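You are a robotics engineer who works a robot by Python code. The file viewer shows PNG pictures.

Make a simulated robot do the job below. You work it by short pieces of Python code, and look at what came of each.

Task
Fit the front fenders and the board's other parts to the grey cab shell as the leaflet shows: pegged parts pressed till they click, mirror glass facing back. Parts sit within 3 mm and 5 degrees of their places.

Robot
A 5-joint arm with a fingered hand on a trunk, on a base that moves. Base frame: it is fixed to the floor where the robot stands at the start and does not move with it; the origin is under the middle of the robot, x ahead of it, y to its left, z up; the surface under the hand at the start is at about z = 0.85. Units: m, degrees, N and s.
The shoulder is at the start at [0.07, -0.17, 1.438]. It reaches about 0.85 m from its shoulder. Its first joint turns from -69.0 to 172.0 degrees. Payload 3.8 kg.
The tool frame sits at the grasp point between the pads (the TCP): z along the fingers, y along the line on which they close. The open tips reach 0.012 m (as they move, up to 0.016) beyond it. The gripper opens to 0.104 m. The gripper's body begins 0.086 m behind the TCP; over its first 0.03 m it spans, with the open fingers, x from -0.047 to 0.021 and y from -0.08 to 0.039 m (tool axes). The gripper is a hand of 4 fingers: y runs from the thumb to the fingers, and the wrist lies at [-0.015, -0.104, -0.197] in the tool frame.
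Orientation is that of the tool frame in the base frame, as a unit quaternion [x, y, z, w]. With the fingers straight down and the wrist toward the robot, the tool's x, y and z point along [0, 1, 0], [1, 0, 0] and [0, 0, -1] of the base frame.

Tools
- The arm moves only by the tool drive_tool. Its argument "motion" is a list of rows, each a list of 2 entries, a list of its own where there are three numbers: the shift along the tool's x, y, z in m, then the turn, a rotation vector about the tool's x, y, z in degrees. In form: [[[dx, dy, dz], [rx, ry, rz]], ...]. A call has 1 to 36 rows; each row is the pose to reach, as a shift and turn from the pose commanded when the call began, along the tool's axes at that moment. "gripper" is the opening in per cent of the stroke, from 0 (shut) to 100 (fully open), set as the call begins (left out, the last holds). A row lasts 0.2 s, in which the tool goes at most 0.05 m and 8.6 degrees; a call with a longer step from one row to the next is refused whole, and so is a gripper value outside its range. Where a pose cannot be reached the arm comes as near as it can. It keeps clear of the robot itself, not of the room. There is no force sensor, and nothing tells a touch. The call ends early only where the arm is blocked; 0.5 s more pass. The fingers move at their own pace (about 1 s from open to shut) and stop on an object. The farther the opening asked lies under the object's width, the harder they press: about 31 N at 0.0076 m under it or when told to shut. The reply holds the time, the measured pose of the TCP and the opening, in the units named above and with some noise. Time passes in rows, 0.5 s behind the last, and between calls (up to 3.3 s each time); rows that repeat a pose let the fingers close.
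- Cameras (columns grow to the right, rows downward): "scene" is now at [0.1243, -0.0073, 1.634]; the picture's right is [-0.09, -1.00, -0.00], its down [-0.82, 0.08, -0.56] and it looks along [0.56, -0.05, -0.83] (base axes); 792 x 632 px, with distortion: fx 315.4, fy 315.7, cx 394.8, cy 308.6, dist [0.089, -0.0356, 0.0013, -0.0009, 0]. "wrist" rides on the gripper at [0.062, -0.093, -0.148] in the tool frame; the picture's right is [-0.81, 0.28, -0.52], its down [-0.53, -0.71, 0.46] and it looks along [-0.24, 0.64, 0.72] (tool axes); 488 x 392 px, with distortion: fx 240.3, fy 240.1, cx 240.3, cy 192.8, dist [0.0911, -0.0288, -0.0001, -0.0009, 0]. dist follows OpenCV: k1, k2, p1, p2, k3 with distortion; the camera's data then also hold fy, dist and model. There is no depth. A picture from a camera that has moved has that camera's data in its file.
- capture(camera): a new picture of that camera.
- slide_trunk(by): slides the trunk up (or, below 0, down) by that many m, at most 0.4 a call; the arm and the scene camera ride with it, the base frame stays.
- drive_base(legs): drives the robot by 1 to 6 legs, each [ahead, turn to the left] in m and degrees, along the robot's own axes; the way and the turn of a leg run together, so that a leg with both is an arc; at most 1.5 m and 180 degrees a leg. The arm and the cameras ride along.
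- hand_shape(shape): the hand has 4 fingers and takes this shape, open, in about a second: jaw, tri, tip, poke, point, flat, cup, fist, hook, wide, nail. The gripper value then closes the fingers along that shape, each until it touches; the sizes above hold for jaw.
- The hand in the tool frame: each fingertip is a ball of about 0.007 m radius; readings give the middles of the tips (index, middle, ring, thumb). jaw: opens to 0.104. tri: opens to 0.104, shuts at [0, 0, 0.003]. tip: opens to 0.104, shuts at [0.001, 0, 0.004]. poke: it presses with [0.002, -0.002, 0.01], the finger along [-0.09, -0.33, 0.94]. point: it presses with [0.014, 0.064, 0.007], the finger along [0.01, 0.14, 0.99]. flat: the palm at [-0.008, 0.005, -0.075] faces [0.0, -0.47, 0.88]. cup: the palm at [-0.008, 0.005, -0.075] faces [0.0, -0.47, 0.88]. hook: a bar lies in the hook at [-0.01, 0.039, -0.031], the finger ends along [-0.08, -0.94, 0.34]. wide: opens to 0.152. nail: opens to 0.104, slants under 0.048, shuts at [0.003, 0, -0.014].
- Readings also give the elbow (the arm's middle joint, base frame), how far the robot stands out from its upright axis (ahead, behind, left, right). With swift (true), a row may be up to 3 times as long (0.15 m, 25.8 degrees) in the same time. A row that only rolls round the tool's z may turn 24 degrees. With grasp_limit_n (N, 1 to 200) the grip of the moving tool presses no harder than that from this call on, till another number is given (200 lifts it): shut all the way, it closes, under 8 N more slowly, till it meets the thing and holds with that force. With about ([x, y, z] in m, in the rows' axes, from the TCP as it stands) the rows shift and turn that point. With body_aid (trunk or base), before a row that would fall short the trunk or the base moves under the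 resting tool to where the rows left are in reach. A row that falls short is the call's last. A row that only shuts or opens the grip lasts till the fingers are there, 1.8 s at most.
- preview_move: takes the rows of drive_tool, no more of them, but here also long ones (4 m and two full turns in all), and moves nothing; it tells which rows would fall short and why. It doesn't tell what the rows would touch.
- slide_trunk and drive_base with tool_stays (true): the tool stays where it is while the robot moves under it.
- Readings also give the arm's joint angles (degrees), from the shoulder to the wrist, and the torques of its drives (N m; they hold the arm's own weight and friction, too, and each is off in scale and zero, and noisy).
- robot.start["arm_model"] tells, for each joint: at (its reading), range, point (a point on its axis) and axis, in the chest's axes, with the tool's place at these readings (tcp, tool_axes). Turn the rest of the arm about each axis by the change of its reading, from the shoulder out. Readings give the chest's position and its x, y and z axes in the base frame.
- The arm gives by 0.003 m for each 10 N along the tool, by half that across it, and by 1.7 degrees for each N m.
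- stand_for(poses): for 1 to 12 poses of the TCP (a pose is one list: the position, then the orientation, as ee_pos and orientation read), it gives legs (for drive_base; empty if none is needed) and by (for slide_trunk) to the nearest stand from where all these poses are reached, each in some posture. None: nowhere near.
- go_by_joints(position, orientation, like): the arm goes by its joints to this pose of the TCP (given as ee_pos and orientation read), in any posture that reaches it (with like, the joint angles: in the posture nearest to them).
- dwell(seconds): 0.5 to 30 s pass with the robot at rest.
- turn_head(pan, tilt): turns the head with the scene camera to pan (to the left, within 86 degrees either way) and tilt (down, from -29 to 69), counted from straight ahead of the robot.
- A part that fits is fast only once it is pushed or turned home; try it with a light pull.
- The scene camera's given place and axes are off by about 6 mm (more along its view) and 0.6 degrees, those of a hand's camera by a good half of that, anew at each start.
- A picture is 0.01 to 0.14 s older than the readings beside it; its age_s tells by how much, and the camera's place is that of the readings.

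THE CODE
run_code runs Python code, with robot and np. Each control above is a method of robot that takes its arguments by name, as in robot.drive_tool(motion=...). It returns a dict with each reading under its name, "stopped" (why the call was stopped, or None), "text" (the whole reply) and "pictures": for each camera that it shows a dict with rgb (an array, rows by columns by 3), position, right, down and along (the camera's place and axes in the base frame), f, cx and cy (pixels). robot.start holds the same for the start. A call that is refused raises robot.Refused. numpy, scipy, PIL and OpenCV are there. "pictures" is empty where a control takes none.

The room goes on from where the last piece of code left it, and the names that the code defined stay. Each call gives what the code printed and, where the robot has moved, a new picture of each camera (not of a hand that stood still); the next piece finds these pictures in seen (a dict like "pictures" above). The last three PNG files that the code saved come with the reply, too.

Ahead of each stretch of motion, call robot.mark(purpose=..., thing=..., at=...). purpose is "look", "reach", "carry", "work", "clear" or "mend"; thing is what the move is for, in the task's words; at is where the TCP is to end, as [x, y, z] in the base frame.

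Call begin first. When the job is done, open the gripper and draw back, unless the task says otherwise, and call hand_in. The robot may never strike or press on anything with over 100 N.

Request:
begin()

```text
The code runs in /workdir/runs/start0.
t: 0.0
ee_pos: [0.5762, -0.42, 1.1528]
orientation: [0.707, 0.707, 0.0, -0.001]
gripper_width: 0.1035
shape: jaw
fingertips: [[0.006, 0.058, 0.0031], [-0.0113, 0.059, 0.0041], [-0.0289, 0.0582, -0.0002], [0.0004, -0.0596, 0.0022]]
joint angles: [-53.0, 135.2, 0.0, 88.3, 0.0, 1.7, 135.3]
joint torques: [14.68, 4.18, -0.7, -3.64, 0.1, -0.2, 0.18]
elbow: [0.2808, -0.4097, 1.5594]
trunk travel left (down, up): [-0.891, 0.049]
robot x, y, heading: [0.0014, -0.0037, -0.2]
stands out: [0.653, 0.272, 0.309, 0.495]
chest position: [0.0011, -0.0, 1.438]
chest axes: [[1.0, 0.0, -0.0001], [0.0, 1.0, 0.0003], [0.0001, -0.0003, 1.0]]
head pan, tilt: [-5.3, 55.9]
at 0 s; pictures: scene, wrist
```

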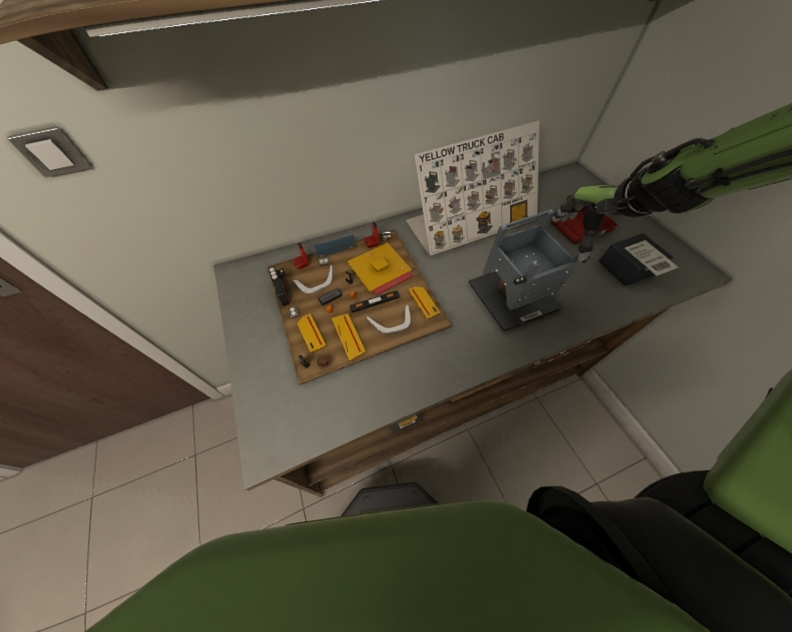

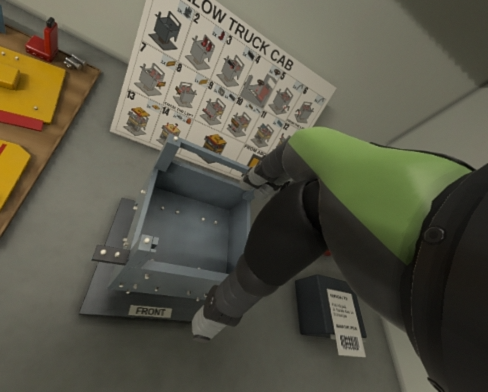

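```python
import numpy as np, cv2, json, os
from PIL import Image
print(os.getcwd())
S=robot.start
for k,v in S.items():
    if k=='pictures':
        for c,p in v.items():
            print(c,{kk:(vv.shape if kk=='rgb' else vv) for kk,vv in p.items()})
    else: print(k,v)
def crop(img,x0,y0,x1,y1,s,name):
    im=Image.fromarray(img[y0:y1,x0:x1]).resize((int((x1-x0)*s),int((y1-y0)*s)),Image.BICUBIC); im.save(name)
sc=S['pictures']['scene']['rgb']
crop(sc,405,110,555,260,7,'a.png')
crop(sc,255,210,465,390,6,'b.png')
crop(S['pictures']['wrist']['rgb'],60,0,360,340,3.5,'c.png')
```

```text
/workdir/runs/start0
stopped None
text t: 0.0
ee_pos: [0.5762, -0.42, 1.1528]
orientation: [0.707, 0.707, 0.0, -0.001]
gripper_width: 0.1035
shape: jaw
fingertips: [[0.006, 0.058, 0.0031], [-0.0113, 0.059, 0.0041], [-0.0289, 0.0582, -0.0002], [0.0004, -0.0596, 0.0022]]
joint angles: [-53.0, 135.2, 0.0, 88.3, 0.0, 1.7, 135.3]
joint torques: [14.68, 4.18, -0.7, -3.64, 0.1, -0.2, 0.18]
elbow: [0.2808, -0.4097, 1.5594]
trunk travel left (down, up): [-0.891, 0.049]
robot x, y, heading: [0.0014, -0.0037, -0.2]
stands out: [0.653, 0.272, 0.309, 0.495]
chest position: [0.0011, -0.0, 1.438]
chest axes: [[1.0, 0.0, -0.0001], [0.0, 1.0, 0.0003], [0.0001, -0.0003, 1.0]]
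head pan, tilt: [-5.3, 55.9]
t 0.0
ee_pos [0.5762, -0.42, 1.1528]
orientation [0.707, 0.707, 0.0, -0.001]
gripper_width 0.1035
shape jaw
fingertips [[0.006, 0.058, 0.0031], [-0.0113, 0.059, 0.0041], [-0.0289, 0.0582, -0.0002], [0.0004, -0.0596, 0.0022]]
joint angles [-53.0, 135.2, 0.0, 88.3, 0.0, 1.7, 135.3]
joint torques [14.68, 4.18, -0.7, -3.64, 0.1, -0.2, 0.18]
elbow [0.2808, -0.4097, 1.5594]
trunk travel left (down, up) [-0.891, 0.049]
robot x, y, heading [0.0014, -0.0037, -0.2]
stands out [0.653, 0.272, 0.309, 0.495]
chest position [0.0011, -0.0, 1.438]
chest axes [[1.0, 0.0, -0.0001], [0.0, 1.0, 0.0003], [0.0001, -0.0003, 1.0]]
head pan, tilt [-5.3, 55.9]
scene {'position': array([ 0.1243, -0.0073,  1.634 ]), 'right': array([-9.310e-02, -9.957e-01, -2.000e-04]), 'down': array([-0.8246,  0.0773, -0.5604]), 'along': array([ 0.558 , -0.052 , -0.8282]), 'f': 315.4, 'cx': 394.8, 'cy': 308.6, 'fy': 315.7, 'dist': array([ 0.089 , -0.0356,  0.0013, -0.0009,  0.    ]), 'model': 'radial', 'age_s': 0.028, 'rgb': (632, 792, 3)}
wrist {'position': array([ 0.4828, -0.3568,  1.3001]), 'right': array([ 0.2748, -0.8108,  0.5168]), 'down': array([-0.7131, -0.5324, -0.4561]), 'along': array([ 0.6449, -0.2433, -0.7245]), 'f': 240.3, 'cx': 240.3, 'cy': 192.8, 'fy': 240.1, 'dist': array([ 0.0911, -0.0288, -0.0001, -0.0009,  0.    ]), 'model': 'radial', 'age_s': 0.025, 'rgb': (392, 488, 3)}
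arm_model {'at': [-53.0, 135.25, 0.0, 88.31, 0.0, 1.69, 135.25], 'range': [[-66.0, 170.0], [-23.0, 147.0], [0.0, 0.0], [2.0, 144.0], [0.0, 0.0], [-115.0, 115.0], [-172.0, 172.0]], 'point': [[0.0699, -0.1001, 0.0001], [0.0699, -0.1692, 0.0001], [0.1277, -0.2409, 0.0437], [0.2803, -0.4082, 0.1216], [0.3527, -0.431, 0.0637], [0.4719, -0.435, -0.0877], [0.505, -0.435, -0.1316]], 'axis': [[0.0, -1.0, 0.0003], [-0.6019, 0.0002, 0.7986], [0.0, 0.0, 0.0], [0.5622, 0.7103, 0.4236], [0.0, 0.0, 0.0], [0.5622, 0.7103, 0.4236], [0.6019, -0.0002, -0.7986]], 'slides': [False, False, False, False, False, False, False], 'tcp': [0.5763, -0.4201, -0.2849], 'tool_axes': [[0.0, 1.0, -0.0003], [1.0, 0.0, 0.0001], [0.0001, -0.0003, -1.0]]}
at 0 s; pictures: a.png, b.png, c.png
```

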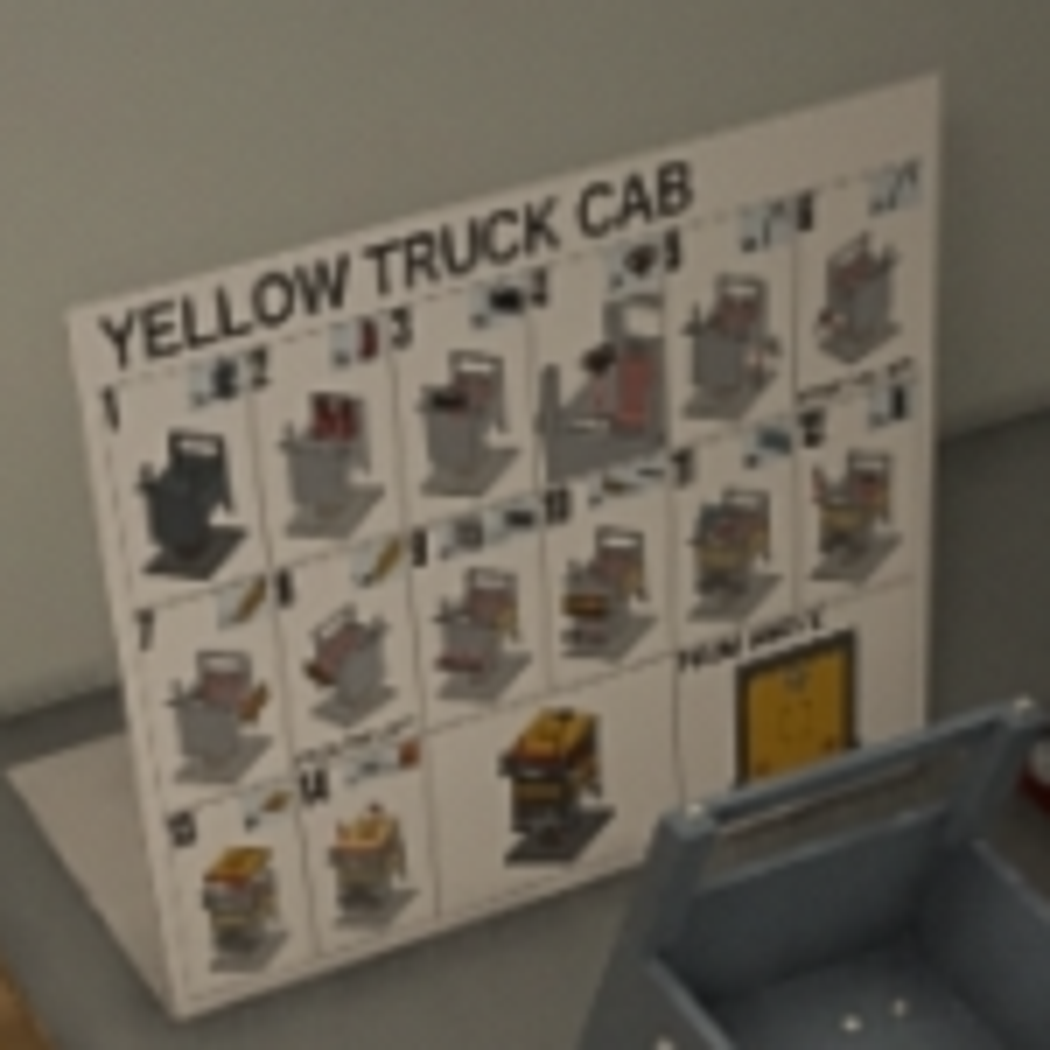

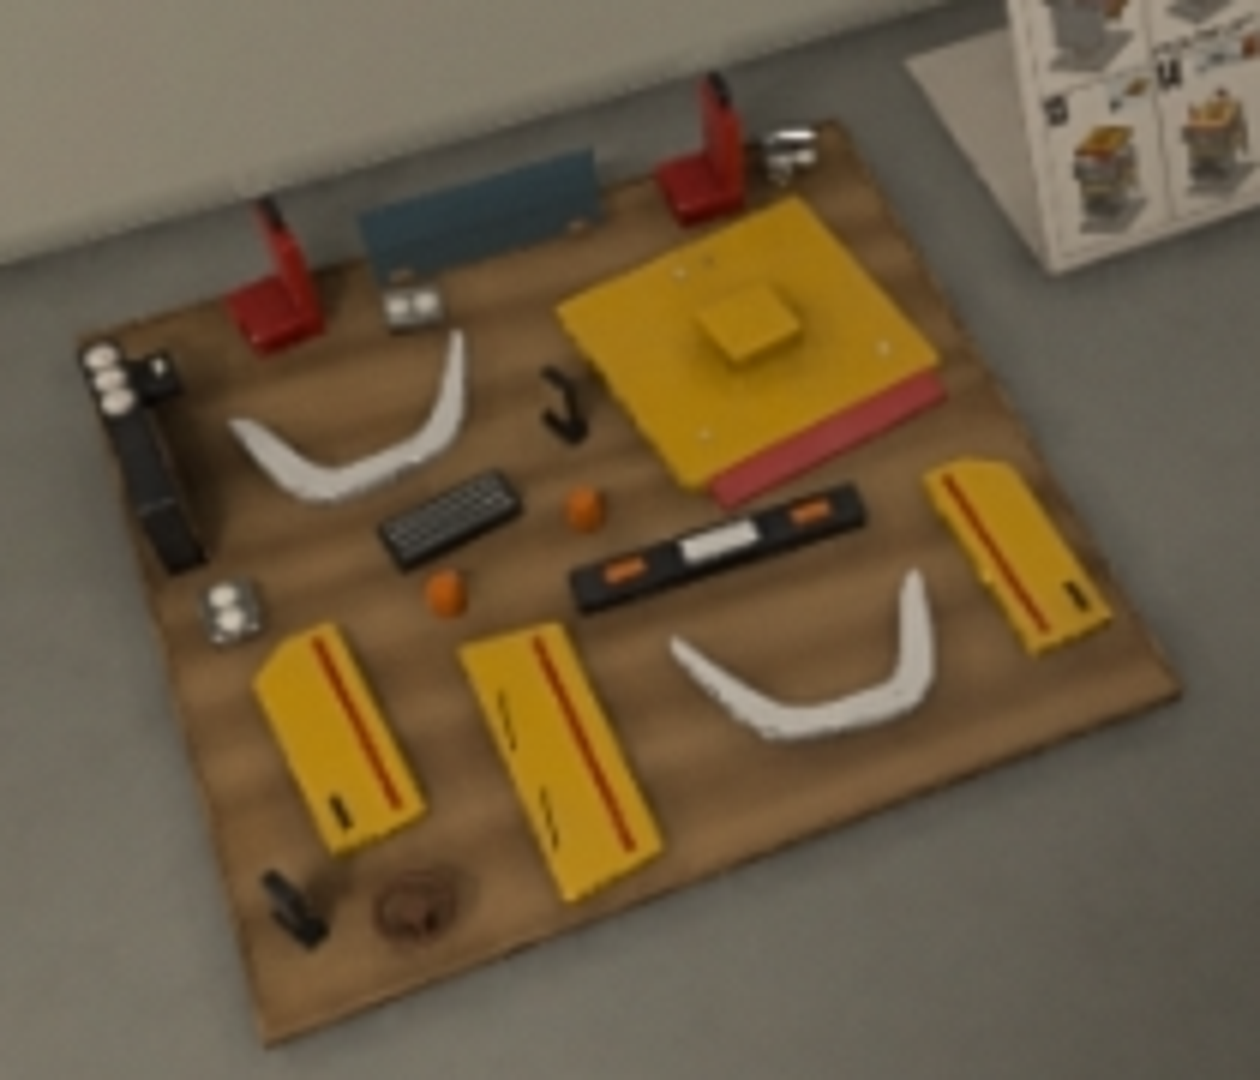

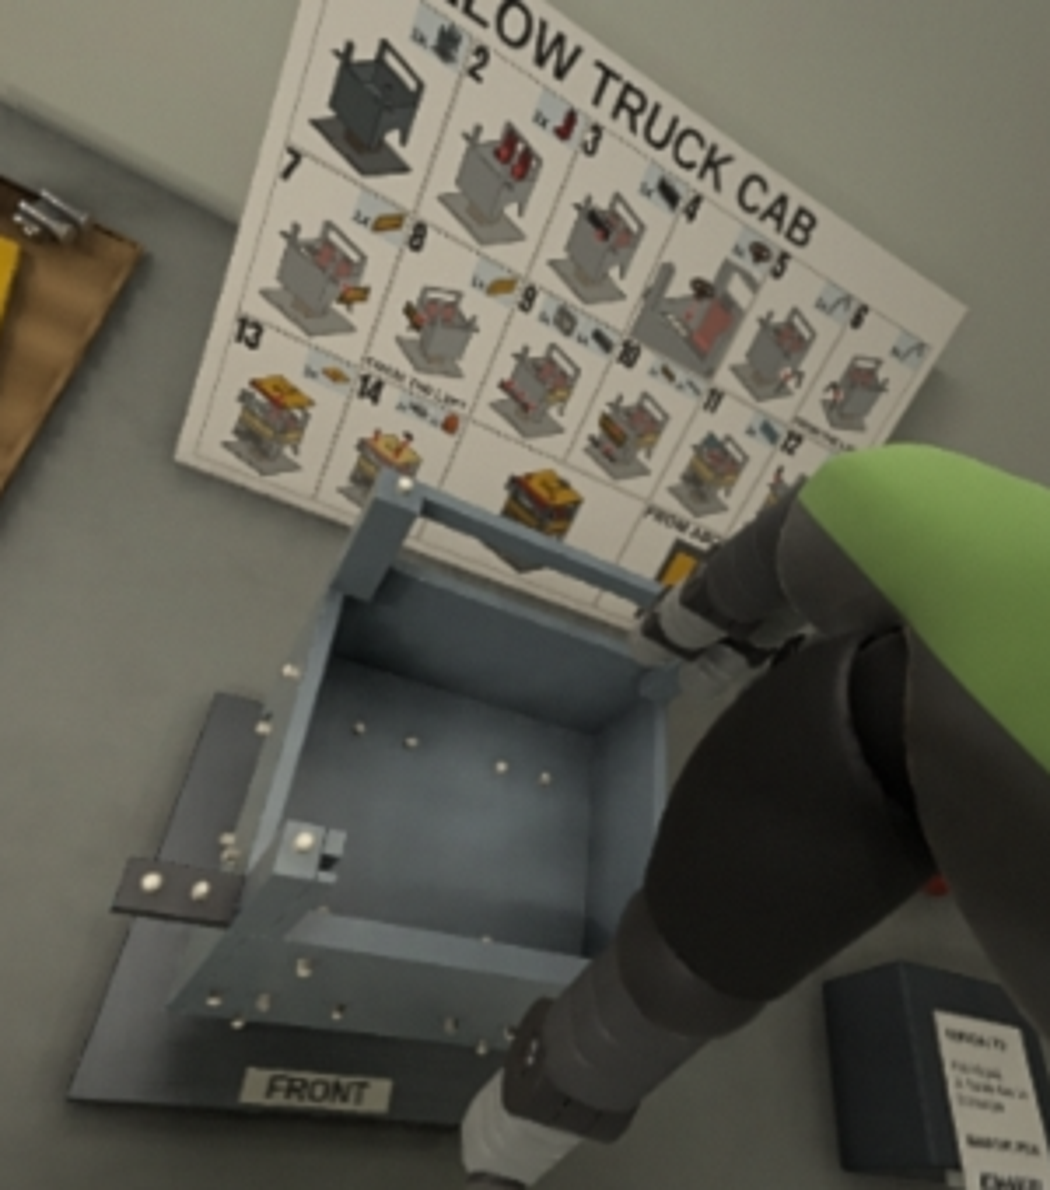

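```python
lib = r'''
import numpy as np, cv2, pickle, os
from PIL import Image, ImageDraw
from scipy.spatial.transform import Rotation as Rot
from scipy.optimize import least_squares
np.set_printoptions(precision=4,suppress=True,linewidth=160)
def unit(v):
    v=np.asarray(v,float); return v/np.linalg.norm(v)
def camR(c):
    M=np.array([c['right'],c['down'],c['along']],float).T
    U,_,Vt=np.linalg.svd(M); return U@Vt
def camK(c): return np.array([[c['f'],0,c['cx']],[0,c['fy'],c['cy']],[0,0,1.]])
def proj(c,P):
    P=np.atleast_2d(np.asarray(P,float)); Q=(P-c['position'])@camR(c)
    x=Q[:,0]/Q[:,2]; y=Q[:,1]/Q[:,2]; k1,k2,p1,p2,k3=c['dist']; r2=x*x+y*y
    r2c=np.minimum(r2,2.8)
    d=1+k1*r2c+k2*r2c**2+k3*r2c**3
    xd=x*d+2*p1*x*y+p2*(r2+2*x*x); yd=y*d+p1*(r2+2*y*y)+2*p2*x*y
    return np.stack([c['f']*xd+c['cx'],c['fy']*yd+c['cy']],1)
def rays(c,uv):
    uv=np.atleast_2d(np.asarray(uv,float))
    xd=(uv[:,0]-c['cx'])/c['f']; yd=(uv[:,1]-c['cy'])/c['fy']; k1,k2,p1,p2,k3=c['dist']
    x=xd.copy(); y=yd.copy()
    for i in range(20):
        r2=x*x+y*y; d=1+k1*r2+k2*r2**2+k3*r2**3
        x=(xd-2*p1*x*y-p2*(r2+2*x*x))/d; y=(yd-p1*(r2+2*y*y)-2*p2*x*y)/d
    D=np.stack([x,y,np.ones_like(x)],1)@camR(c).T
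    return D/np.linalg.norm(D,axis=1,keepdims=True)
def onz(c,uv,z):
    D=rays(c,uv); t=(z-c['position'][2])/D[:,2]; return c['position']+D*t[:,None]
def onplane(c,uv,p,n):
    D=rays(c,uv); n=np.asarray(n,float); t=((np.asarray(p)-c['position'])@n)/(D@n); return c['position']+D*t[:,None]
def tri(obs):
    A=np.zeros((3,3)); b=np.zeros(3)
    for c,uv in obs:
        d=rays(c,uv)[0]; M=np.eye(3)-np.outer(d,d); A+=M; b+=M@c['position']
    P=np.linalg.solve(A,b)
    return P,[ (proj(c,P)[0]-np.asarray(uv)).round(2) for c,uv in obs]
def crop(img,x0,y0,x1,y1,s,name,gain=1.0,gamma=1.0,grid=0,pts=None,lines=None):
    if isinstance(img,dict): img=img['rgb']
    a=np.asarray(img,np.float32)
    W=int((x1-x0)*s); H=int((y1-y0)*s)
    # output pixel (i) shows source coordinate x0+i/s
    M=np.array([[1/s,0,x0],[0,1/s,y0]],float)
    o=cv2.warpAffine(a,M,(W,H),flags=cv2.INTER_CUBIC|cv2.WARP_INVERSE_MAP)
    o=(np.clip(o*gain/255,0,1)**gamma*255).astype(np.uint8)
    im=Image.fromarray(o); d=ImageDraw.Draw(im)
    if grid:
        for x in range(int(np.ceil(x0/grid))*grid,int(x1),grid):
            d.line([((x-x0)*s,0),((x-x0)*s,8)],fill=(0,255,255)); d.text(((x-x0)*s+2,8),str(x),fill=(0,255,255))
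            for y in range(int(np.ceil(y0/grid))*grid,int(y1),grid):
                X=(x-x0)*s;Y=(y-y0)*s; d.line([(X-2,Y),(X+2,Y)],fill=(0,255,255)); d.line([(X,Y-2),(X,Y+2)],fill=(0,255,255))
        for y in range(int(np.ceil(y0/grid))*grid,int(y1),grid):
            d.line([(0,(y-y0)*s),(8,(y-y0)*s)],fill=(0,255,255)); d.text((10,(y-y0)*s-5),str(y),fill=(0,255,255))
    if pts is not None:
        for p in np.atleast_2d(pts):
            X=(p[0]-x0)*s;Y=(p[1]-y0)*s; d.ellipse([X-2,Y-2,X+2,Y+2],outline=(255,0,255))
    if lines is not None:
        for L in lines:
            col=(0,255,0)
            if isinstance(L,tuple): L,col=L
            d.line([((p[0]-x0)*s,(p[1]-y0)*s) for p in L],fill=col)
    if name: im.save(name)
    return im
'''
open('/workdir/lib1.py','w').write(lib); exec(lib)
PIC={}
def snap(cam,name=None,n=6):
    ps=[];rs=[]
    for i in range(n):
        r=robot.capture(camera=cam); ps.append(r['pictures'][cam]); rs.append(r)
    c=dict(ps[-1]); c['rgb']=np.mean([p['rgb'].astype(np.float32) for p in ps],0)
    for k in ['position','right','down','along']: c[k]=np.mean([p[k] for p in ps],0)
    c['cam']=cam
    c['reads']=[{k:v for k,v in r.items() if k not in('pictures','text')} for r in rs]
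    if name: PIC[name]=c; pickle.dump(c,open('/workdir/pic_%s.pkl'%name,'wb'))
    return c
r=robot.capture(camera='scene'); print(r.keys()); print(r['text'])
s0=snap('scene','s0',8); w0=snap('wrist','w0',8)
print(s0['reads'][-1])
print([m for m in dir(robot) if not m.startswith('_')])
crop(s0,405,110,605,340,5,'a.png',gain=1.4,grid=20)
crop(w0,100,0,350,190,5,'b.png',gain=1.3)
crop(s0,200,100,760,520,2.2,'c.png',gain=1.3,grid=40)
```

```text
dict_keys(['stopped', 'text', 'taken', 'pictures'])
taken
{'stopped': None, 'taken': ''}
['Refused', 'start']
at 0 s; pictures: a.png, b.png, c.png
```

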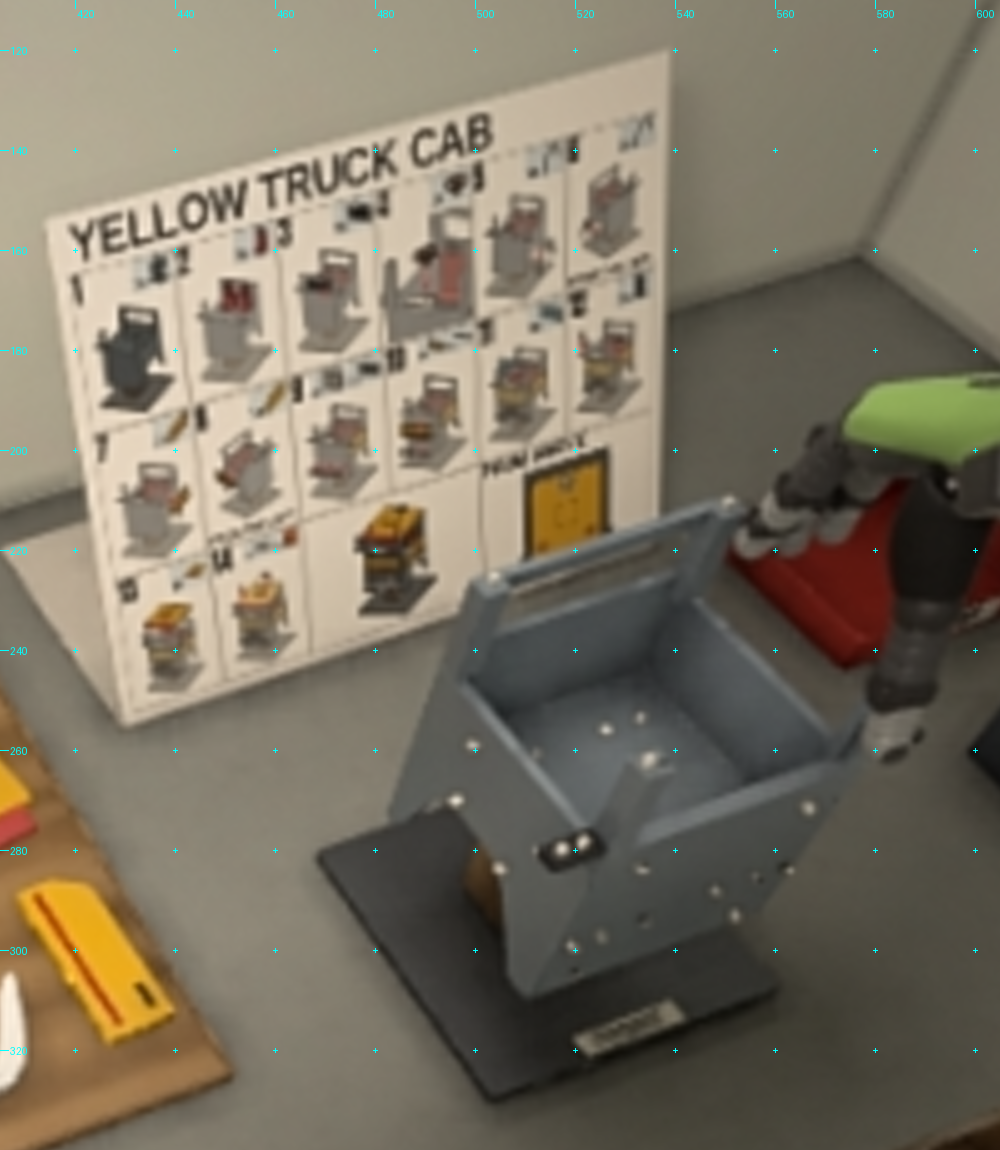

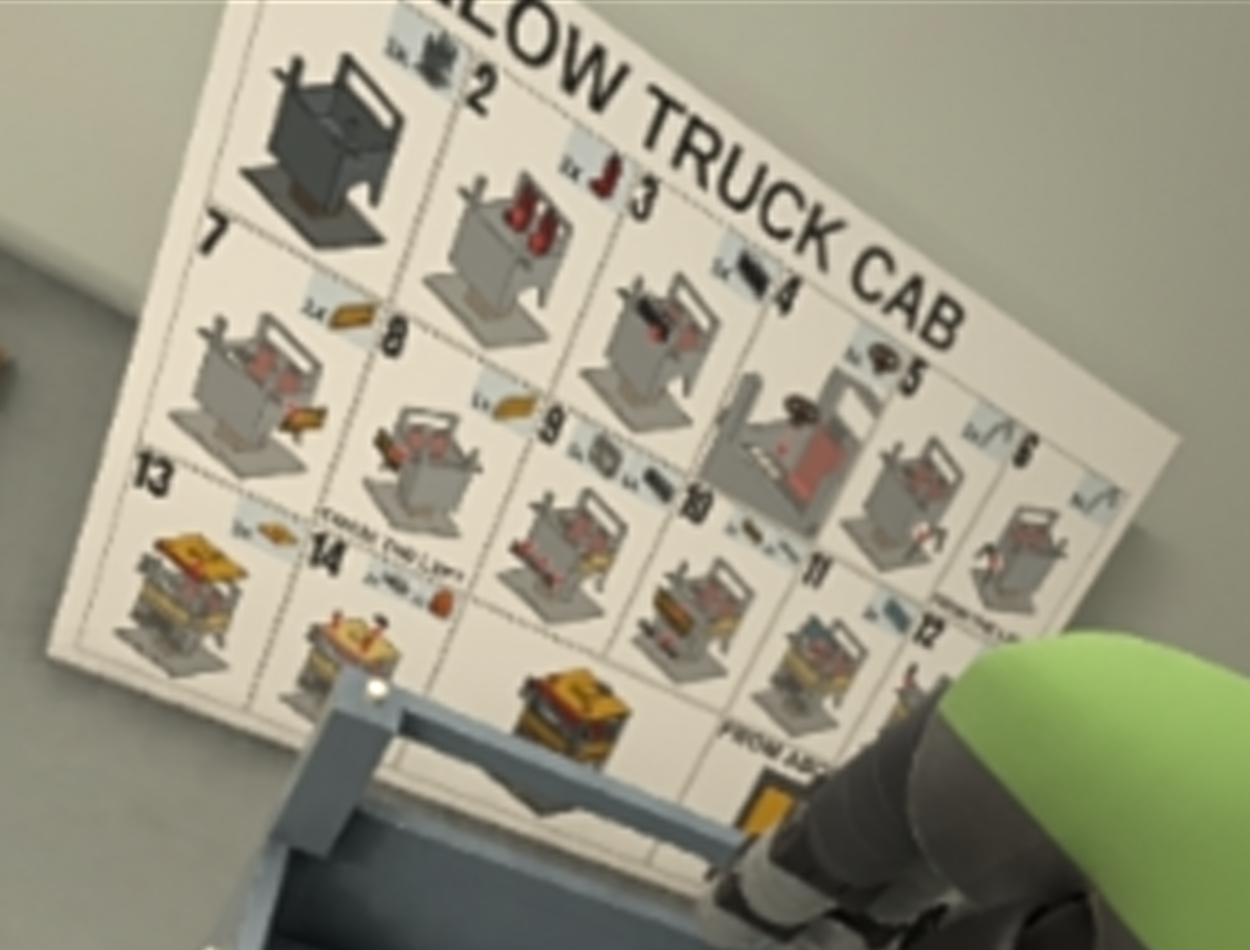

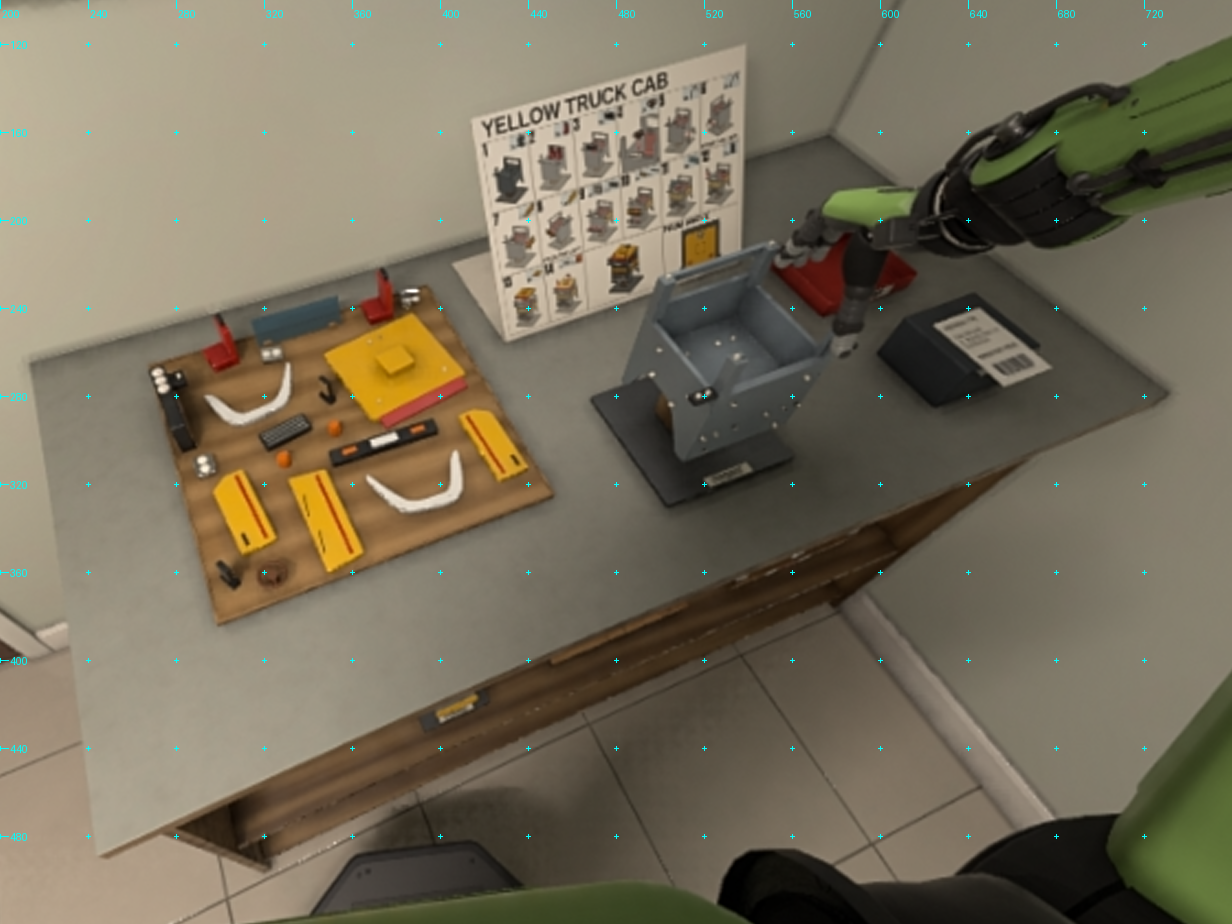

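```python
def px(p): return (200+p[0]/2.2,100+p[1]/2.2)
for n,p in dict(tFL=(102,853),tFR=(1168,394),tBL=(29,358),tBR=(832,136),bFL=(218,624),bFR=(553,494),bBL=(150,366),bBR=(428,287),lfL=(506,342),lfBackL=(453,266),sFL=(669,503),sFR=(792,457),sBL=(591,400),box1=(935,405),box2=(879,353),red=(830,313)).items():
    print(n,onz(s0,px(p),0.85)[0])
# floor
for n,p in dict(corner=(835,605),wall2=(1040,830),legL=(268,868),base1=(350,853),base2=(478,842),base3=(522,885),base4=(313,912)).items():
    print(n,onz(s0,px(p),0.0)[0],onz(s0,px(p),0.25)[0])
def a5(p): return (405+p[0]/5,110+p[1]/5)
def c35(p): return (60+p[0]/3.5-0.35,p[1]/3.5-0.35)
for n,(a,b) in dict(rearpegL=((493,577),(404,483)),frontpegL=((648,760),(303,841)),mir1=((561,849),(150,882)),mir2=((583,842),(200,889)),seatR1=((606,729),(501,767)),seatR2=((641,718),(545,777)),door1=((473,745),(289,669)),fend=((456,800),(263,727)),leafBL=((125,727),(176,458)),leafTR=((668,51),(967,307)),baseFL=((492,1100),(68,1098))).items():
    print(n,*tri([(s0,a5(a)),(w0,c35(b))]))
lib2=r'''
AM=robot.start['arm_model']
JI=[0,1,3,5,6]
A_at=np.array(AM['at'])[JI]; A_pt=np.array(AM['point'])[JI]; A_ax=np.array([unit(AM['axis'][i]) for i in JI]); A_rng=np.array(AM['range'])[JI]
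T_tcp=np.array(AM['tcp']); _U,_,_V=np.linalg.svd(np.array(AM['tool_axes']).T); T_R=_U@_V
def rotm(ax,a):
    x,y,z=ax; c=np.cos(a); s=np.sin(a); C=1-c
    return np.array([[c+x*x*C,x*y*C-z*s,x*z*C+y*s],[y*x*C+z*s,c+y*y*C,y*z*C-x*s],[z*x*C-y*s,z*y*C+x*s,c+z*z*C]])
def Rz(a): return rotm((0,0,1.),np.radians(a))
def Rx(a): return rotm((1.,0,0),np.radians(a))
def Ry(a): return rotm((0,1.,0),np.radians(a))
def fk(q,full=False):
    R=np.eye(3); t=np.zeros(3); pts=[]; axs=[]
    for i in range(5):
        pts.append(R@A_pt[i]+t); axs.append(R@A_ax[i])
        Ri=rotm(A_ax[i],np.radians(q[i]-A_at[i])); ti=A_pt[i]-Ri@A_pt[i]
        t=R@ti+t; R=R@Ri
    if full: return R@T_tcp+t,R@T_R,np.array(pts),np.array(axs)
    return R@T_tcp+t,R@T_R
'''
open('/workdir/lib2.py','w').write(lib2); exec(lib2)
for q in [A_at,[0,0,2,0,0],[0,0,90,0,0],[0,0,90,0,90],[90,0,2,0,0],[0,90,2,0,0],[0,0,90,45,0]]:
    p,R,pts,axs=fk(q,True); print(q,p,'\n',R.T,'\n',pts,'\n',axs)
```

```text
tFL [0.228  0.2977 0.85  ]
tFR [ 0.6664 -1.0841  0.85  ]
tBL [0.8861 0.5115 0.85  ]
tBR [ 1.3175 -0.8876  0.85  ]
bFL [0.4451 0.2085 0.85  ]
bFR [ 0.5819 -0.2144  0.85  ]
bBL [0.8559 0.3374 0.85  ]
bBR [ 0.9892 -0.0872  0.85  ]
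lfL [ 0.857 -0.195  0.85 ]
lfBackL [ 1.0353 -0.1334  0.85  ]
sFL [ 0.555  -0.3604  0.85  ]
sFR [ 0.6105 -0.5419  0.85  ]
sBL [ 0.7327 -0.299   0.85  ]
box1 [ 0.6776 -0.7662  0.85  ]
box2 [ 0.7786 -0.7351  0.85  ]
red [ 0.8658 -0.6993  0.85  ]
corner [ 0.7074 -1.0545  0.    ] [ 0.6182 -0.8942  0.25  ]
wall2 [ 0.2158 -1.2521  0.    ] [ 0.2018 -1.0617  0.25  ]
legL [0.2778 0.2992 0.    ] [0.2543 0.2523 0.25  ]
base1 [0.2861 0.1367 0.    ] [0.2614 0.1146 0.25  ]
base2 [ 0.2802 -0.1229  0.    ] [ 0.2564 -0.1052  0.25  ]
base3 [ 0.2013 -0.1993  0.    ] [ 0.1896 -0.17    0.25  ]
base4 [0.1973 0.2096 0.    ] [0.1861 0.1764 0.25  ]
rearpegL [ 0.6949 -0.329   1.0948] [array([0.45, 4.21]), array([ 3.82, -7.95])]
frontpegL [ 0.5646 -0.3593  1.1098] [array([2.3 , 2.36]), array([-0.19, -9.1 ])]
mir1 [ 0.5576 -0.3354  1.0606] [array([2.19, 2.17]), array([-0.1 , -8.08])]
mir2 [ 0.5606 -0.3461  1.0612] [array([2.14, 2.02]), array([-0.26, -7.53])]
seatR1 [ 0.672  -0.4127  1.0078] [array([2.15, 2.83]), array([ 0.21, -6.49])]
seatR2 [ 0.6755 -0.4307  1.0115] [array([2.04, 2.55]), array([ 0.05, -5.88])]
door1 [ 0.6492 -0.3278  1.0294] [array([1.49, 2.91]), array([ 1.27, -6.72])]
fend [ 0.6442 -0.3289  0.9927] [array([1.84, 2.84]), array([ 0.78, -6.78])]
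leafBL [ 0.8351 -0.1933  0.8593] [array([0.77, 2.97]), array([ 1.7, -4.6])]
leafTR [ 1.2048 -0.5864  1.08  ] [array([-1.72,  1.61]), array([ 2.45, -0.45])]
baseFL [ 0.5286 -0.3462  0.8829] [array([1.82, 1.27]), array([-0.62, -4.53])]
[-53.   135.25  88.31   1.69 135.25] [ 0.5763 -0.4201 -0.2849] 
 [[ 0.      1.     -0.0003]
 [ 1.      0.      0.0001]
 [ 0.0001 -0.0003 -1.    ]] 
 [[ 0.0699 -0.1001  0.0001]
 [ 0.0699 -0.1692  0.0001]
 [ 0.2803 -0.4082  0.1216]
 [ 0.4719 -0.435  -0.0877]
 [ 0.505  -0.435  -0.1316]] 
 [[ 0.     -1.      0.0003]
 [-0.6019  0.0002  0.7986]
 [ 0.5622  0.7103  0.4236]
 [ 0.5622  0.7103  0.4236]
 [ 0.6019 -0.0002 -0.7986]]
[0, 0, 2, 0, 0] [ 0.0523 -0.1545 -0.8452] 
 [[-0.      1.     -0.0003]
 [ 0.8192 -0.0001 -0.5735]
 [-0.5735 -0.0002 -0.8192]] 
 [[ 0.0699 -0.1001  0.0001]
 [ 0.0699 -0.1692  0.0001]
 [ 0.0996 -0.1693 -0.3394]
 [ 0.0799 -0.1694 -0.6237]
 [ 0.0818 -0.1694 -0.6787]] 
 [[ 0.     -1.      0.0003]
 [-1.     -0.     -0.0001]
 [-0.     -1.      0.0003]
 [-0.     -1.      0.0003]
 [ 0.035  -0.0002 -0.9994]]
[0, 0, 90, 0, 0] [ 0.6034 -0.1544 -0.4044] 
 [[ 0.      1.     -0.0003]
 [ 0.6017  0.0002  0.7987]
 [ 0.7987 -0.0002 -0.6017]] 
 [[ 0.0699 -0.1001  0.0001]
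 [ 0.0699 -0.1692  0.0001]
 [ 0.0996 -0.1693 -0.3394]
 [ 0.3831 -0.1693 -0.3691]
 [ 0.4381 -0.1693 -0.3691]] 
 [[ 0.     -1.      0.0003]
 [-1.     -0.     -0.0001]
 [-0.     -1.      0.0003]
 [-0.     -1.      0.0003]
 [ 1.      0.      0.0001]]
[0, 0, 90, 0, 90] [ 0.6034 -0.134  -0.3541] 
 [[-0.      0.0003  1.    ]
 [ 0.6018 -0.7986  0.0003]
 [ 0.7986  0.6018 -0.0001]] 
 [[ 0.0699 -0.1001  0.0001]
 [ 0.0699 -0.1692  0.0001]
 [ 0.0996 -0.1693 -0.3394]
 [ 0.3831 -0.1693 -0.3691]
 [ 0.4381 -0.1693 -0.3691]] 
 [[ 0.     -1.      0.0003]
 [-1.     -0.     -0.0001]
 [-0.     -1.      0.0003]
 [-0.     -1.      0.0003]
 [ 1.      0.      0.0001]]
[90, 0, 2, 0, 0] [ 0.9152 -0.1543 -0.0175] 
 [[-0.      1.     -0.0003]
 [ 0.5735  0.0003  0.8192]
 [ 0.8192 -0.0002 -0.5735]] 
 [[ 0.0699 -0.1001  0.0001]
 [ 0.0699 -0.1692  0.0001]
 [ 0.4094 -0.1692  0.0298]
 [ 0.6938 -0.1692  0.0101]
 [ 0.7487 -0.1692  0.012 ]] 
 [[ 0.     -1.      0.0003]
 [ 0.0001 -0.0003 -1.    ]
 [ 0.     -1.      0.0003]
 [ 0.     -1.      0.0003]
 [ 0.9994  0.0001  0.035 ]]
[0, 90, 2, 0, 0] [ 0.0522 -1.0145 -0.0146] 
 [[ 0.0001 -0.0003 -1.    ]
 [ 0.8192 -0.5735  0.0002]
 [-0.5735 -0.8192  0.0002]] 
 [[ 0.0699 -0.1001  0.0001]
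 [ 0.0699 -0.1692  0.0001]
 [ 0.0996 -0.5087  0.0002]
 [ 0.0798 -0.793   0.0003]
 [ 0.0818 -0.848   0.0003]] 
 [[ 0.     -1.      0.0003]
 [-1.     -0.     -0.0001]
 [-0.0001  0.0003  1.    ]
 [-0.0001  0.0003  1.    ]
 [ 0.0349 -0.9994  0.0002]]
[0, 0, 90, 45, 0] [ 0.5638 -0.1543 -0.2382] 
 [[ 0.      1.     -0.0003]
 [-0.1393  0.0003  0.9903]
 [ 0.9903  0.      0.1393]] 
 [[ 0.0699 -0.1001  0.0001]
 [ 0.0699 -0.1692  0.0001]
 [ 0.0996 -0.1693 -0.3394]
 [ 0.3831 -0.1693 -0.3691]
 [ 0.4219 -0.1693 -0.3302]] 
 [[ 0.     -1.      0.0003]
 [-1.     -0.     -0.0001]
 [-0.     -1.      0.0003]
 [-0.     -1.      0.0003]
 [ 0.707   0.0002  0.7072]]
at 0 s; pictures: none, as the robot has not moved
```

```python
import time
print(os.cpu_count())
for i in range(3):
    p=robot.capture(camera='wrist')['pictures']['wrist']; print(p['position'],p['along'],p['age_s'])
for i in range(3):
    p=robot.capture(camera='scene')['pictures']['scene']; print(p['position'],p['along'],p['age_s'])
p0,R0=fk(A_at)
def rel(p,R,p0,R0): return [list(map(float,R0.T@(p-p0))),list(map(float,np.degrees(Rot.from_matrix(R0.T@R).as_rotvec())))]
for dq in [(20,0,0,0,0),(0,-40,0,0,0),(0,0,-40,0,0),(0,0,0,40,0),(0,0,0,0,-60)]:
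    rows=[rel(*fk(A_at+np.array(dq)*t),p0,R0) for t in np.linspace(0,1,11)[1:]]
    t=time.time(); r=robot.preview_move(motion=rows); print(dq,r,time.time()-t)
for row in [[[0,0,0],[0,0,5]],[[0,0,0],[0,0,20]],[[0,0,0],[5,0,0]],[[0,0,0],[0,5,0]],[[0,0,0],[0,15,0]],[[0,0.05,0],[0,0,0]],[[0.05,0,0],[0,0,0]],[[0.2,0,0],[0,0,0]],[[0,0,-0.1],[0,0,0]]]:
    print(row,robot.preview_move(motion=[row])['text'])
crop(s0,540,100,792,290,5,'a.png',gain=1.5,grid=20)
```

```text
2
[ 0.4828 -0.3568  1.3001] [ 0.6449 -0.2433 -0.7245] 0.025
[ 0.4828 -0.3568  1.3001] [ 0.6449 -0.2433 -0.7245] 0.025
[ 0.4828 -0.3568  1.3001] [ 0.6449 -0.2433 -0.7245] 0.025
[ 0.1243 -0.0073  1.634 ] [ 0.558  -0.052  -0.8282] 0.028
[ 0.1243 -0.0073  1.634 ] [ 0.558  -0.052  -0.8282] 0.028
[ 0.1243 -0.0073  1.634 ] [ 0.558  -0.052  -0.8282] 0.028
(20, 0, 0, 0, 0) {'stopped': None, 'text': 'every row is in reach\nfingertips at the last pose, as now bent (base frame): [[0.699, -0.414, 1.361], [0.7, -0.431, 1.36], [0.699, -0.448, 1.364], [0.589, -0.42, 1.321]]', 'every row is in reach': '', 'fingertips at the last pose, as now bent (base frame)': [[0.699, -0.414, 1.361], [0.7, -0.431, 1.36], [0.699, -0.448, 1.364], [0.589, -0.42, 1.321]], 'pictures': {}} 0.10026431083679199
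(0, -40, 0, 0, 0) {'stopped': None, 'text': 'every row is in reach\nfingertips at the last pose, as now bent (base frame): [[0.457, -0.535, 1.016], [0.449, -0.549, 1.009], [0.44, -0.563, 1.006], [0.354, -0.48, 1.028]]', 'every row is in reach': '', 'fingertips at the last pose, as now bent (base frame)': [[0.457, -0.535, 1.016], [0.449, -0.549, 1.009], [0.44, -0.563, 1.006], [0.354, -0.48, 1.028]], 'pictures': {}} 0.09366321563720703
(0, 0, -40, 0, 0) {'stopped': None, 'text': 'every row is in reach\nfingertips at the last pose, as now bent (base frame): [[0.74, -0.654, 1.412], [0.735, -0.669, 1.416], [0.727, -0.683, 1.425], [0.639, -0.638, 1.354]]', 'every row is in reach': '', 'fingertips at the last pose, as now bent (base frame)': [[0.74, -0.654, 1.412], [0.735, -0.669, 1.416], [0.727, -0.683, 1.425], [0.639, -0.638, 1.354]], 'pictures': {}} 0.09605860710144043
(0, 0, 0, 40, 0) {'stopped': None, 'text': 'every row is in reach\nfingertips at the last pose, as now bent (base frame): [[0.502, -0.299, 1.133], [0.505, -0.314, 1.124], [0.511, -0.33, 1.12], [0.405, -0.348, 1.178]]', 'every row is in reach': '', 'fingertips at the last pose, as now bent (base frame)': [[0.502, -0.299, 1.133], [0.505, -0.314, 1.124], [0.511, -0.33, 1.12], [0.405, -0.348, 1.178]], 'pictures': {}} 0.09060335159301758
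(0, 0, 0, 0, -60) {'stopped': None, 'text': 'every row is in reach\nfingertips at the last pose, as now bent (base frame): [[0.616, -0.417, 1.136], [0.629, -0.425, 1.144], [0.64, -0.432, 1.156], [0.54, -0.5, 1.168]]', 'every row is in reach': '', 'fingertips at the last pose, as now bent (base frame)': [[0.616, -0.417, 1.136], [0.629, -0.425, 1.144], [0.64, -0.432, 1.156], [0.54, -0.5, 1.168]], 'pictures': {}} 0.1050724983215332
[[0, 0, 0], [0, 0, 5]] would fall short: row 1 (row 1: the arm can't take that pose from this posture; short by 0.001 m and 4.0 degrees; no clear posture reaches the last pose from here; with body_aid the robot looks for a place from which the rows are in reach)
fingertips at the last pose, as now bent (base frame): [[0.635, -0.419, 1.15], [0.634, -0.436, 1.149], [0.633, -0.453, 1.153], [0.518, -0.415, 1.151]]
[[0, 0, 0], [0, 0, 20]] would fall short: row 1 (row 1: the arm can't take that pose from this posture; short by 0.001 m and 19.0 degrees; no clear posture reaches the last pose from here; with body_aid the robot looks for a place from which the rows are in reach)
fingertips at the last pose, as now bent (base frame): [[0.633, -0.435, 1.15], [0.628, -0.451, 1.149], [0.622, -0.467, 1.153], [0.521, -0.4, 1.151]]
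[[0, 0, 0], [5, 0, 0]] would fall short: row 1 (row 1: the arm can't take that pose from this posture; short by 0.001 m and 4.0 degrees; no clear posture reaches the last pose from here; with body_aid the robot looks for a place from which the rows are in reach)
fingertips at the last pose, as now bent (base frame): [[0.634, -0.414, 1.145], [0.635, -0.431, 1.144], [0.635, -0.448, 1.148], [0.517, -0.42, 1.156]]
[[0, 0, 0], [0, 5, 0]] would fall short: row 1 (row 1: the arm can't take that pose from this posture; short by 0.001 m and 5.0 degrees; no clear posture reaches the last pose from here; with body_aid the robot looks for a place from which the rows are in reach)
fingertips at the last pose, as now bent (base frame): [[0.634, -0.414, 1.151], [0.635, -0.431, 1.148], [0.635, -0.448, 1.151], [0.517, -0.42, 1.151]]
[[0, 0, 0], [0, 15, 0]] would fall short: row 1 (row 1: the arm can't take that pose from this posture; short by 0.001 m and 15.0 degrees; no clear posture reaches the last pose from here; it does with the tool turned by [-15.0, 0.0, 0.0] degrees about the base axes; with body_aid the robot looks for a place from which the rows are in reach)
fingertips at the last pose, as now bent (base frame): [[0.634, -0.414, 1.152], [0.635, -0.43, 1.146], [0.635, -0.447, 1.146], [0.517, -0.42, 1.151]]
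[[0, 0.05, 0], [0, 0, 0]] would fall short: row 1 (row 1: the arm can't take that pose from this posture; short by 0.046 m and 0.0 degrees; the last pose is in reach with the trunk moved by -0.05 m; with body_aid the robot looks for a place from which the rows are in reach)
fingertips at the last pose, as now bent (base frame): [[0.684, -0.414, 1.15], [0.685, -0.431, 1.149], [0.685, -0.448, 1.153], [0.567, -0.42, 1.151]]
[[0.05, 0, 0], [0, 0, 0]] every row is in reach
fingertips at the last pose, as now bent (base frame): [[0.634, -0.364, 1.15], [0.635, -0.381, 1.149], [0.635, -0.398, 1.153], [0.517, -0.37, 1.151]]
[[0.2, 0, 0], [0, 0, 0]] would fall short: row 1 (row 1: joint 2 at its end (1 is at the shoulder); short by 0.108 m and 0.0 degrees; no clear posture reaches the last pose from here; with body_aid the robot looks for a place from which the rows are in reach)
fingertips at the last pose, as now bent (base frame): [[0.634, -0.214, 1.15], [0.635, -0.231, 1.149], [0.635, -0.248, 1.153], [0.517, -0.22, 1.151]]
[[0, 0, -0.1], [0, 0, 0]] would fall short: row 1 (row 1: the arm can't take that pose from this posture; short by 0.098 m and 0.0 degrees; no clear posture reaches the last pose from here; with body_aid the robot looks for a place from which the rows are in reach)
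fingertips at the last pose, as now bent (base frame): [[0.634, -0.414, 1.25], [0.635, -0.431, 1.249], [0.635, -0.448, 1.253], [0.517, -0.42, 1.251]]
at 0 s; pictures: scene, wrist, a.png
```

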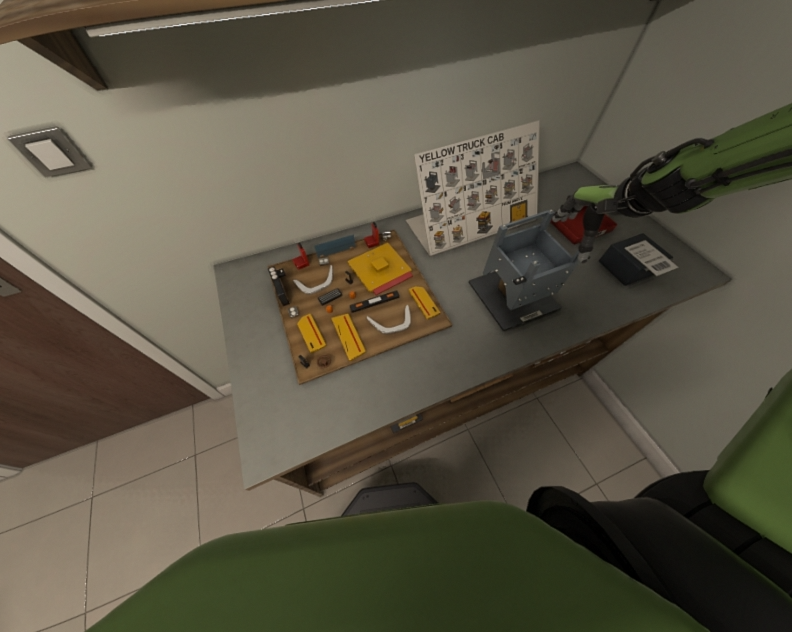

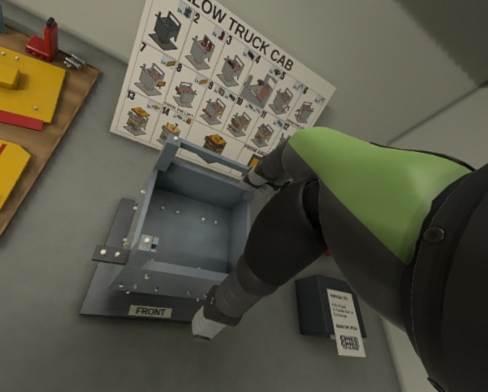

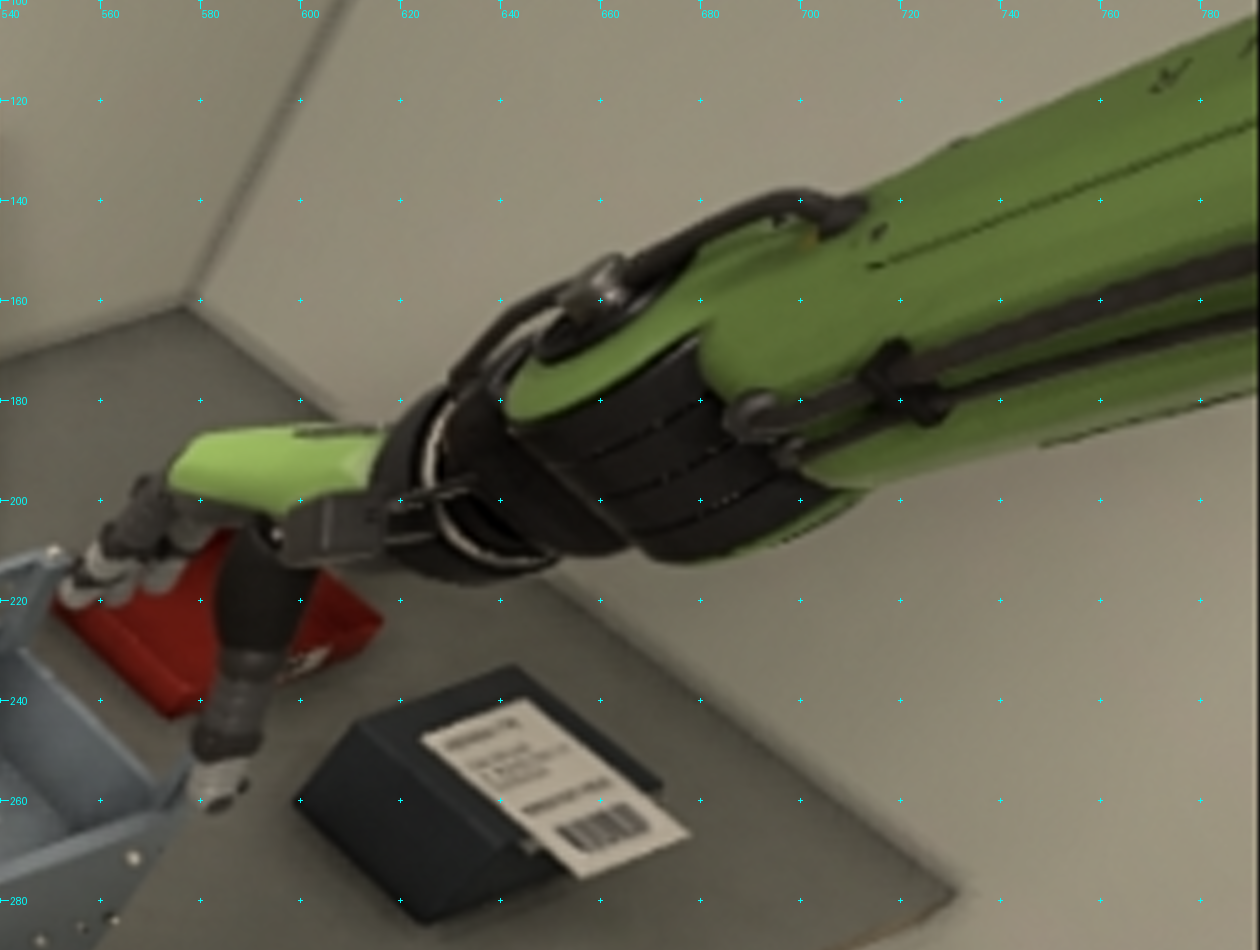

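```python
a=robot.capture(camera='wrist')['pictures']['wrist']['rgb'].astype(float); b=robot.capture(camera='wrist')['pictures']['wrist']['rgb'].astype(float)
print('wrist noise',(a-b).std()/1.414)
a=robot.capture(camera='scene')['pictures']['scene']['rgb'].astype(float); b=robot.capture(camera='scene')['pictures']['scene']['rgb'].astype(float)
print('scene noise',(a-b).std()/1.414)
CA=17.6; RC=Rz(CA)
def toC(P): return np.asarray(P)@RC
def frC(P): return np.asarray(P)@RC.T
nU=RC[:,0]
for n,p in dict(tFL=(102,853),tFR=(1168,394),tBL=(29,358),tBR=(832,136),bFL=(218,624),bFR=(553,494),bBL=(150,366),bBR=(428,287),lfL=(506,342),lfBackL=(453,266),sFL=(669,503),sFR=(792,457),sBL=(591,400),box1=(935,405),box2=(879,353),red=(830,313)).items():
    print(n,toC(onz(s0,px(p),0.85)[0]))
print('bracket bottom',toC(onplane(s0,(103,88),nU*1.0,nU)))
print('bracket top wall',toC(onplane(s0,(82,35),nU*1.0,nU)))
P=onplane(s0,(103,88),nU*1.0,nU)[0]
print('bracket front',toC(onplane(s0,(22,42),P,RC[:,1])), toC(onplane(s0,(82,35),P,RC[:,1])))
# leaflet corners
BL=onz(s0,a5((125,727)),0.85)[0]
print('leaflet TL',toC(onplane(s0,a5((46,219)),BL,RC[:,1])),toC(BL))
crop(s0,0,0,400,130,3,'a.png',gain=1.5,grid=20)
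```

```text
wrist noise 2.211390306005574
scene noise 0.7756141458822617
tFL [0.3073 0.2148 0.85  ]
tFR [ 0.3074 -1.2349  0.85  ]
tBL [0.9993 0.2196 0.85  ]
tBR [ 0.9875 -1.2444  0.85  ]
bFL [0.4873 0.0642 0.85  ]
bFR [ 0.4898 -0.3803  0.85  ]
bBL [0.9179 0.0628 0.85  ]
bBR [ 0.9165 -0.3822  0.85  ]
lfL [ 0.7579 -0.445   0.85  ]
lfBackL [ 0.9465 -0.4402  0.85  ]
sFL [ 0.42   -0.5114  0.85  ]
sFR [ 0.4181 -0.7012  0.85  ]
sBL [ 0.608  -0.5066  0.85  ]
box1 [ 0.4142 -0.9353  0.85  ]
box2 [ 0.5199 -0.9361  0.85  ]
red [ 0.6139 -0.9284  0.85  ]
bracket bottom [[1.     0.1977 1.3384]]
bracket top wall [[1.     0.1786 1.4208]]
bracket front [[0.7939 0.1977 1.4753]] [[1.0753 0.1977 1.4027]]
leaflet TL [[ 0.9179 -0.4452  1.1139]] [ 0.7581 -0.4452  0.85  ]
at 0 s; pictures: a.png
```

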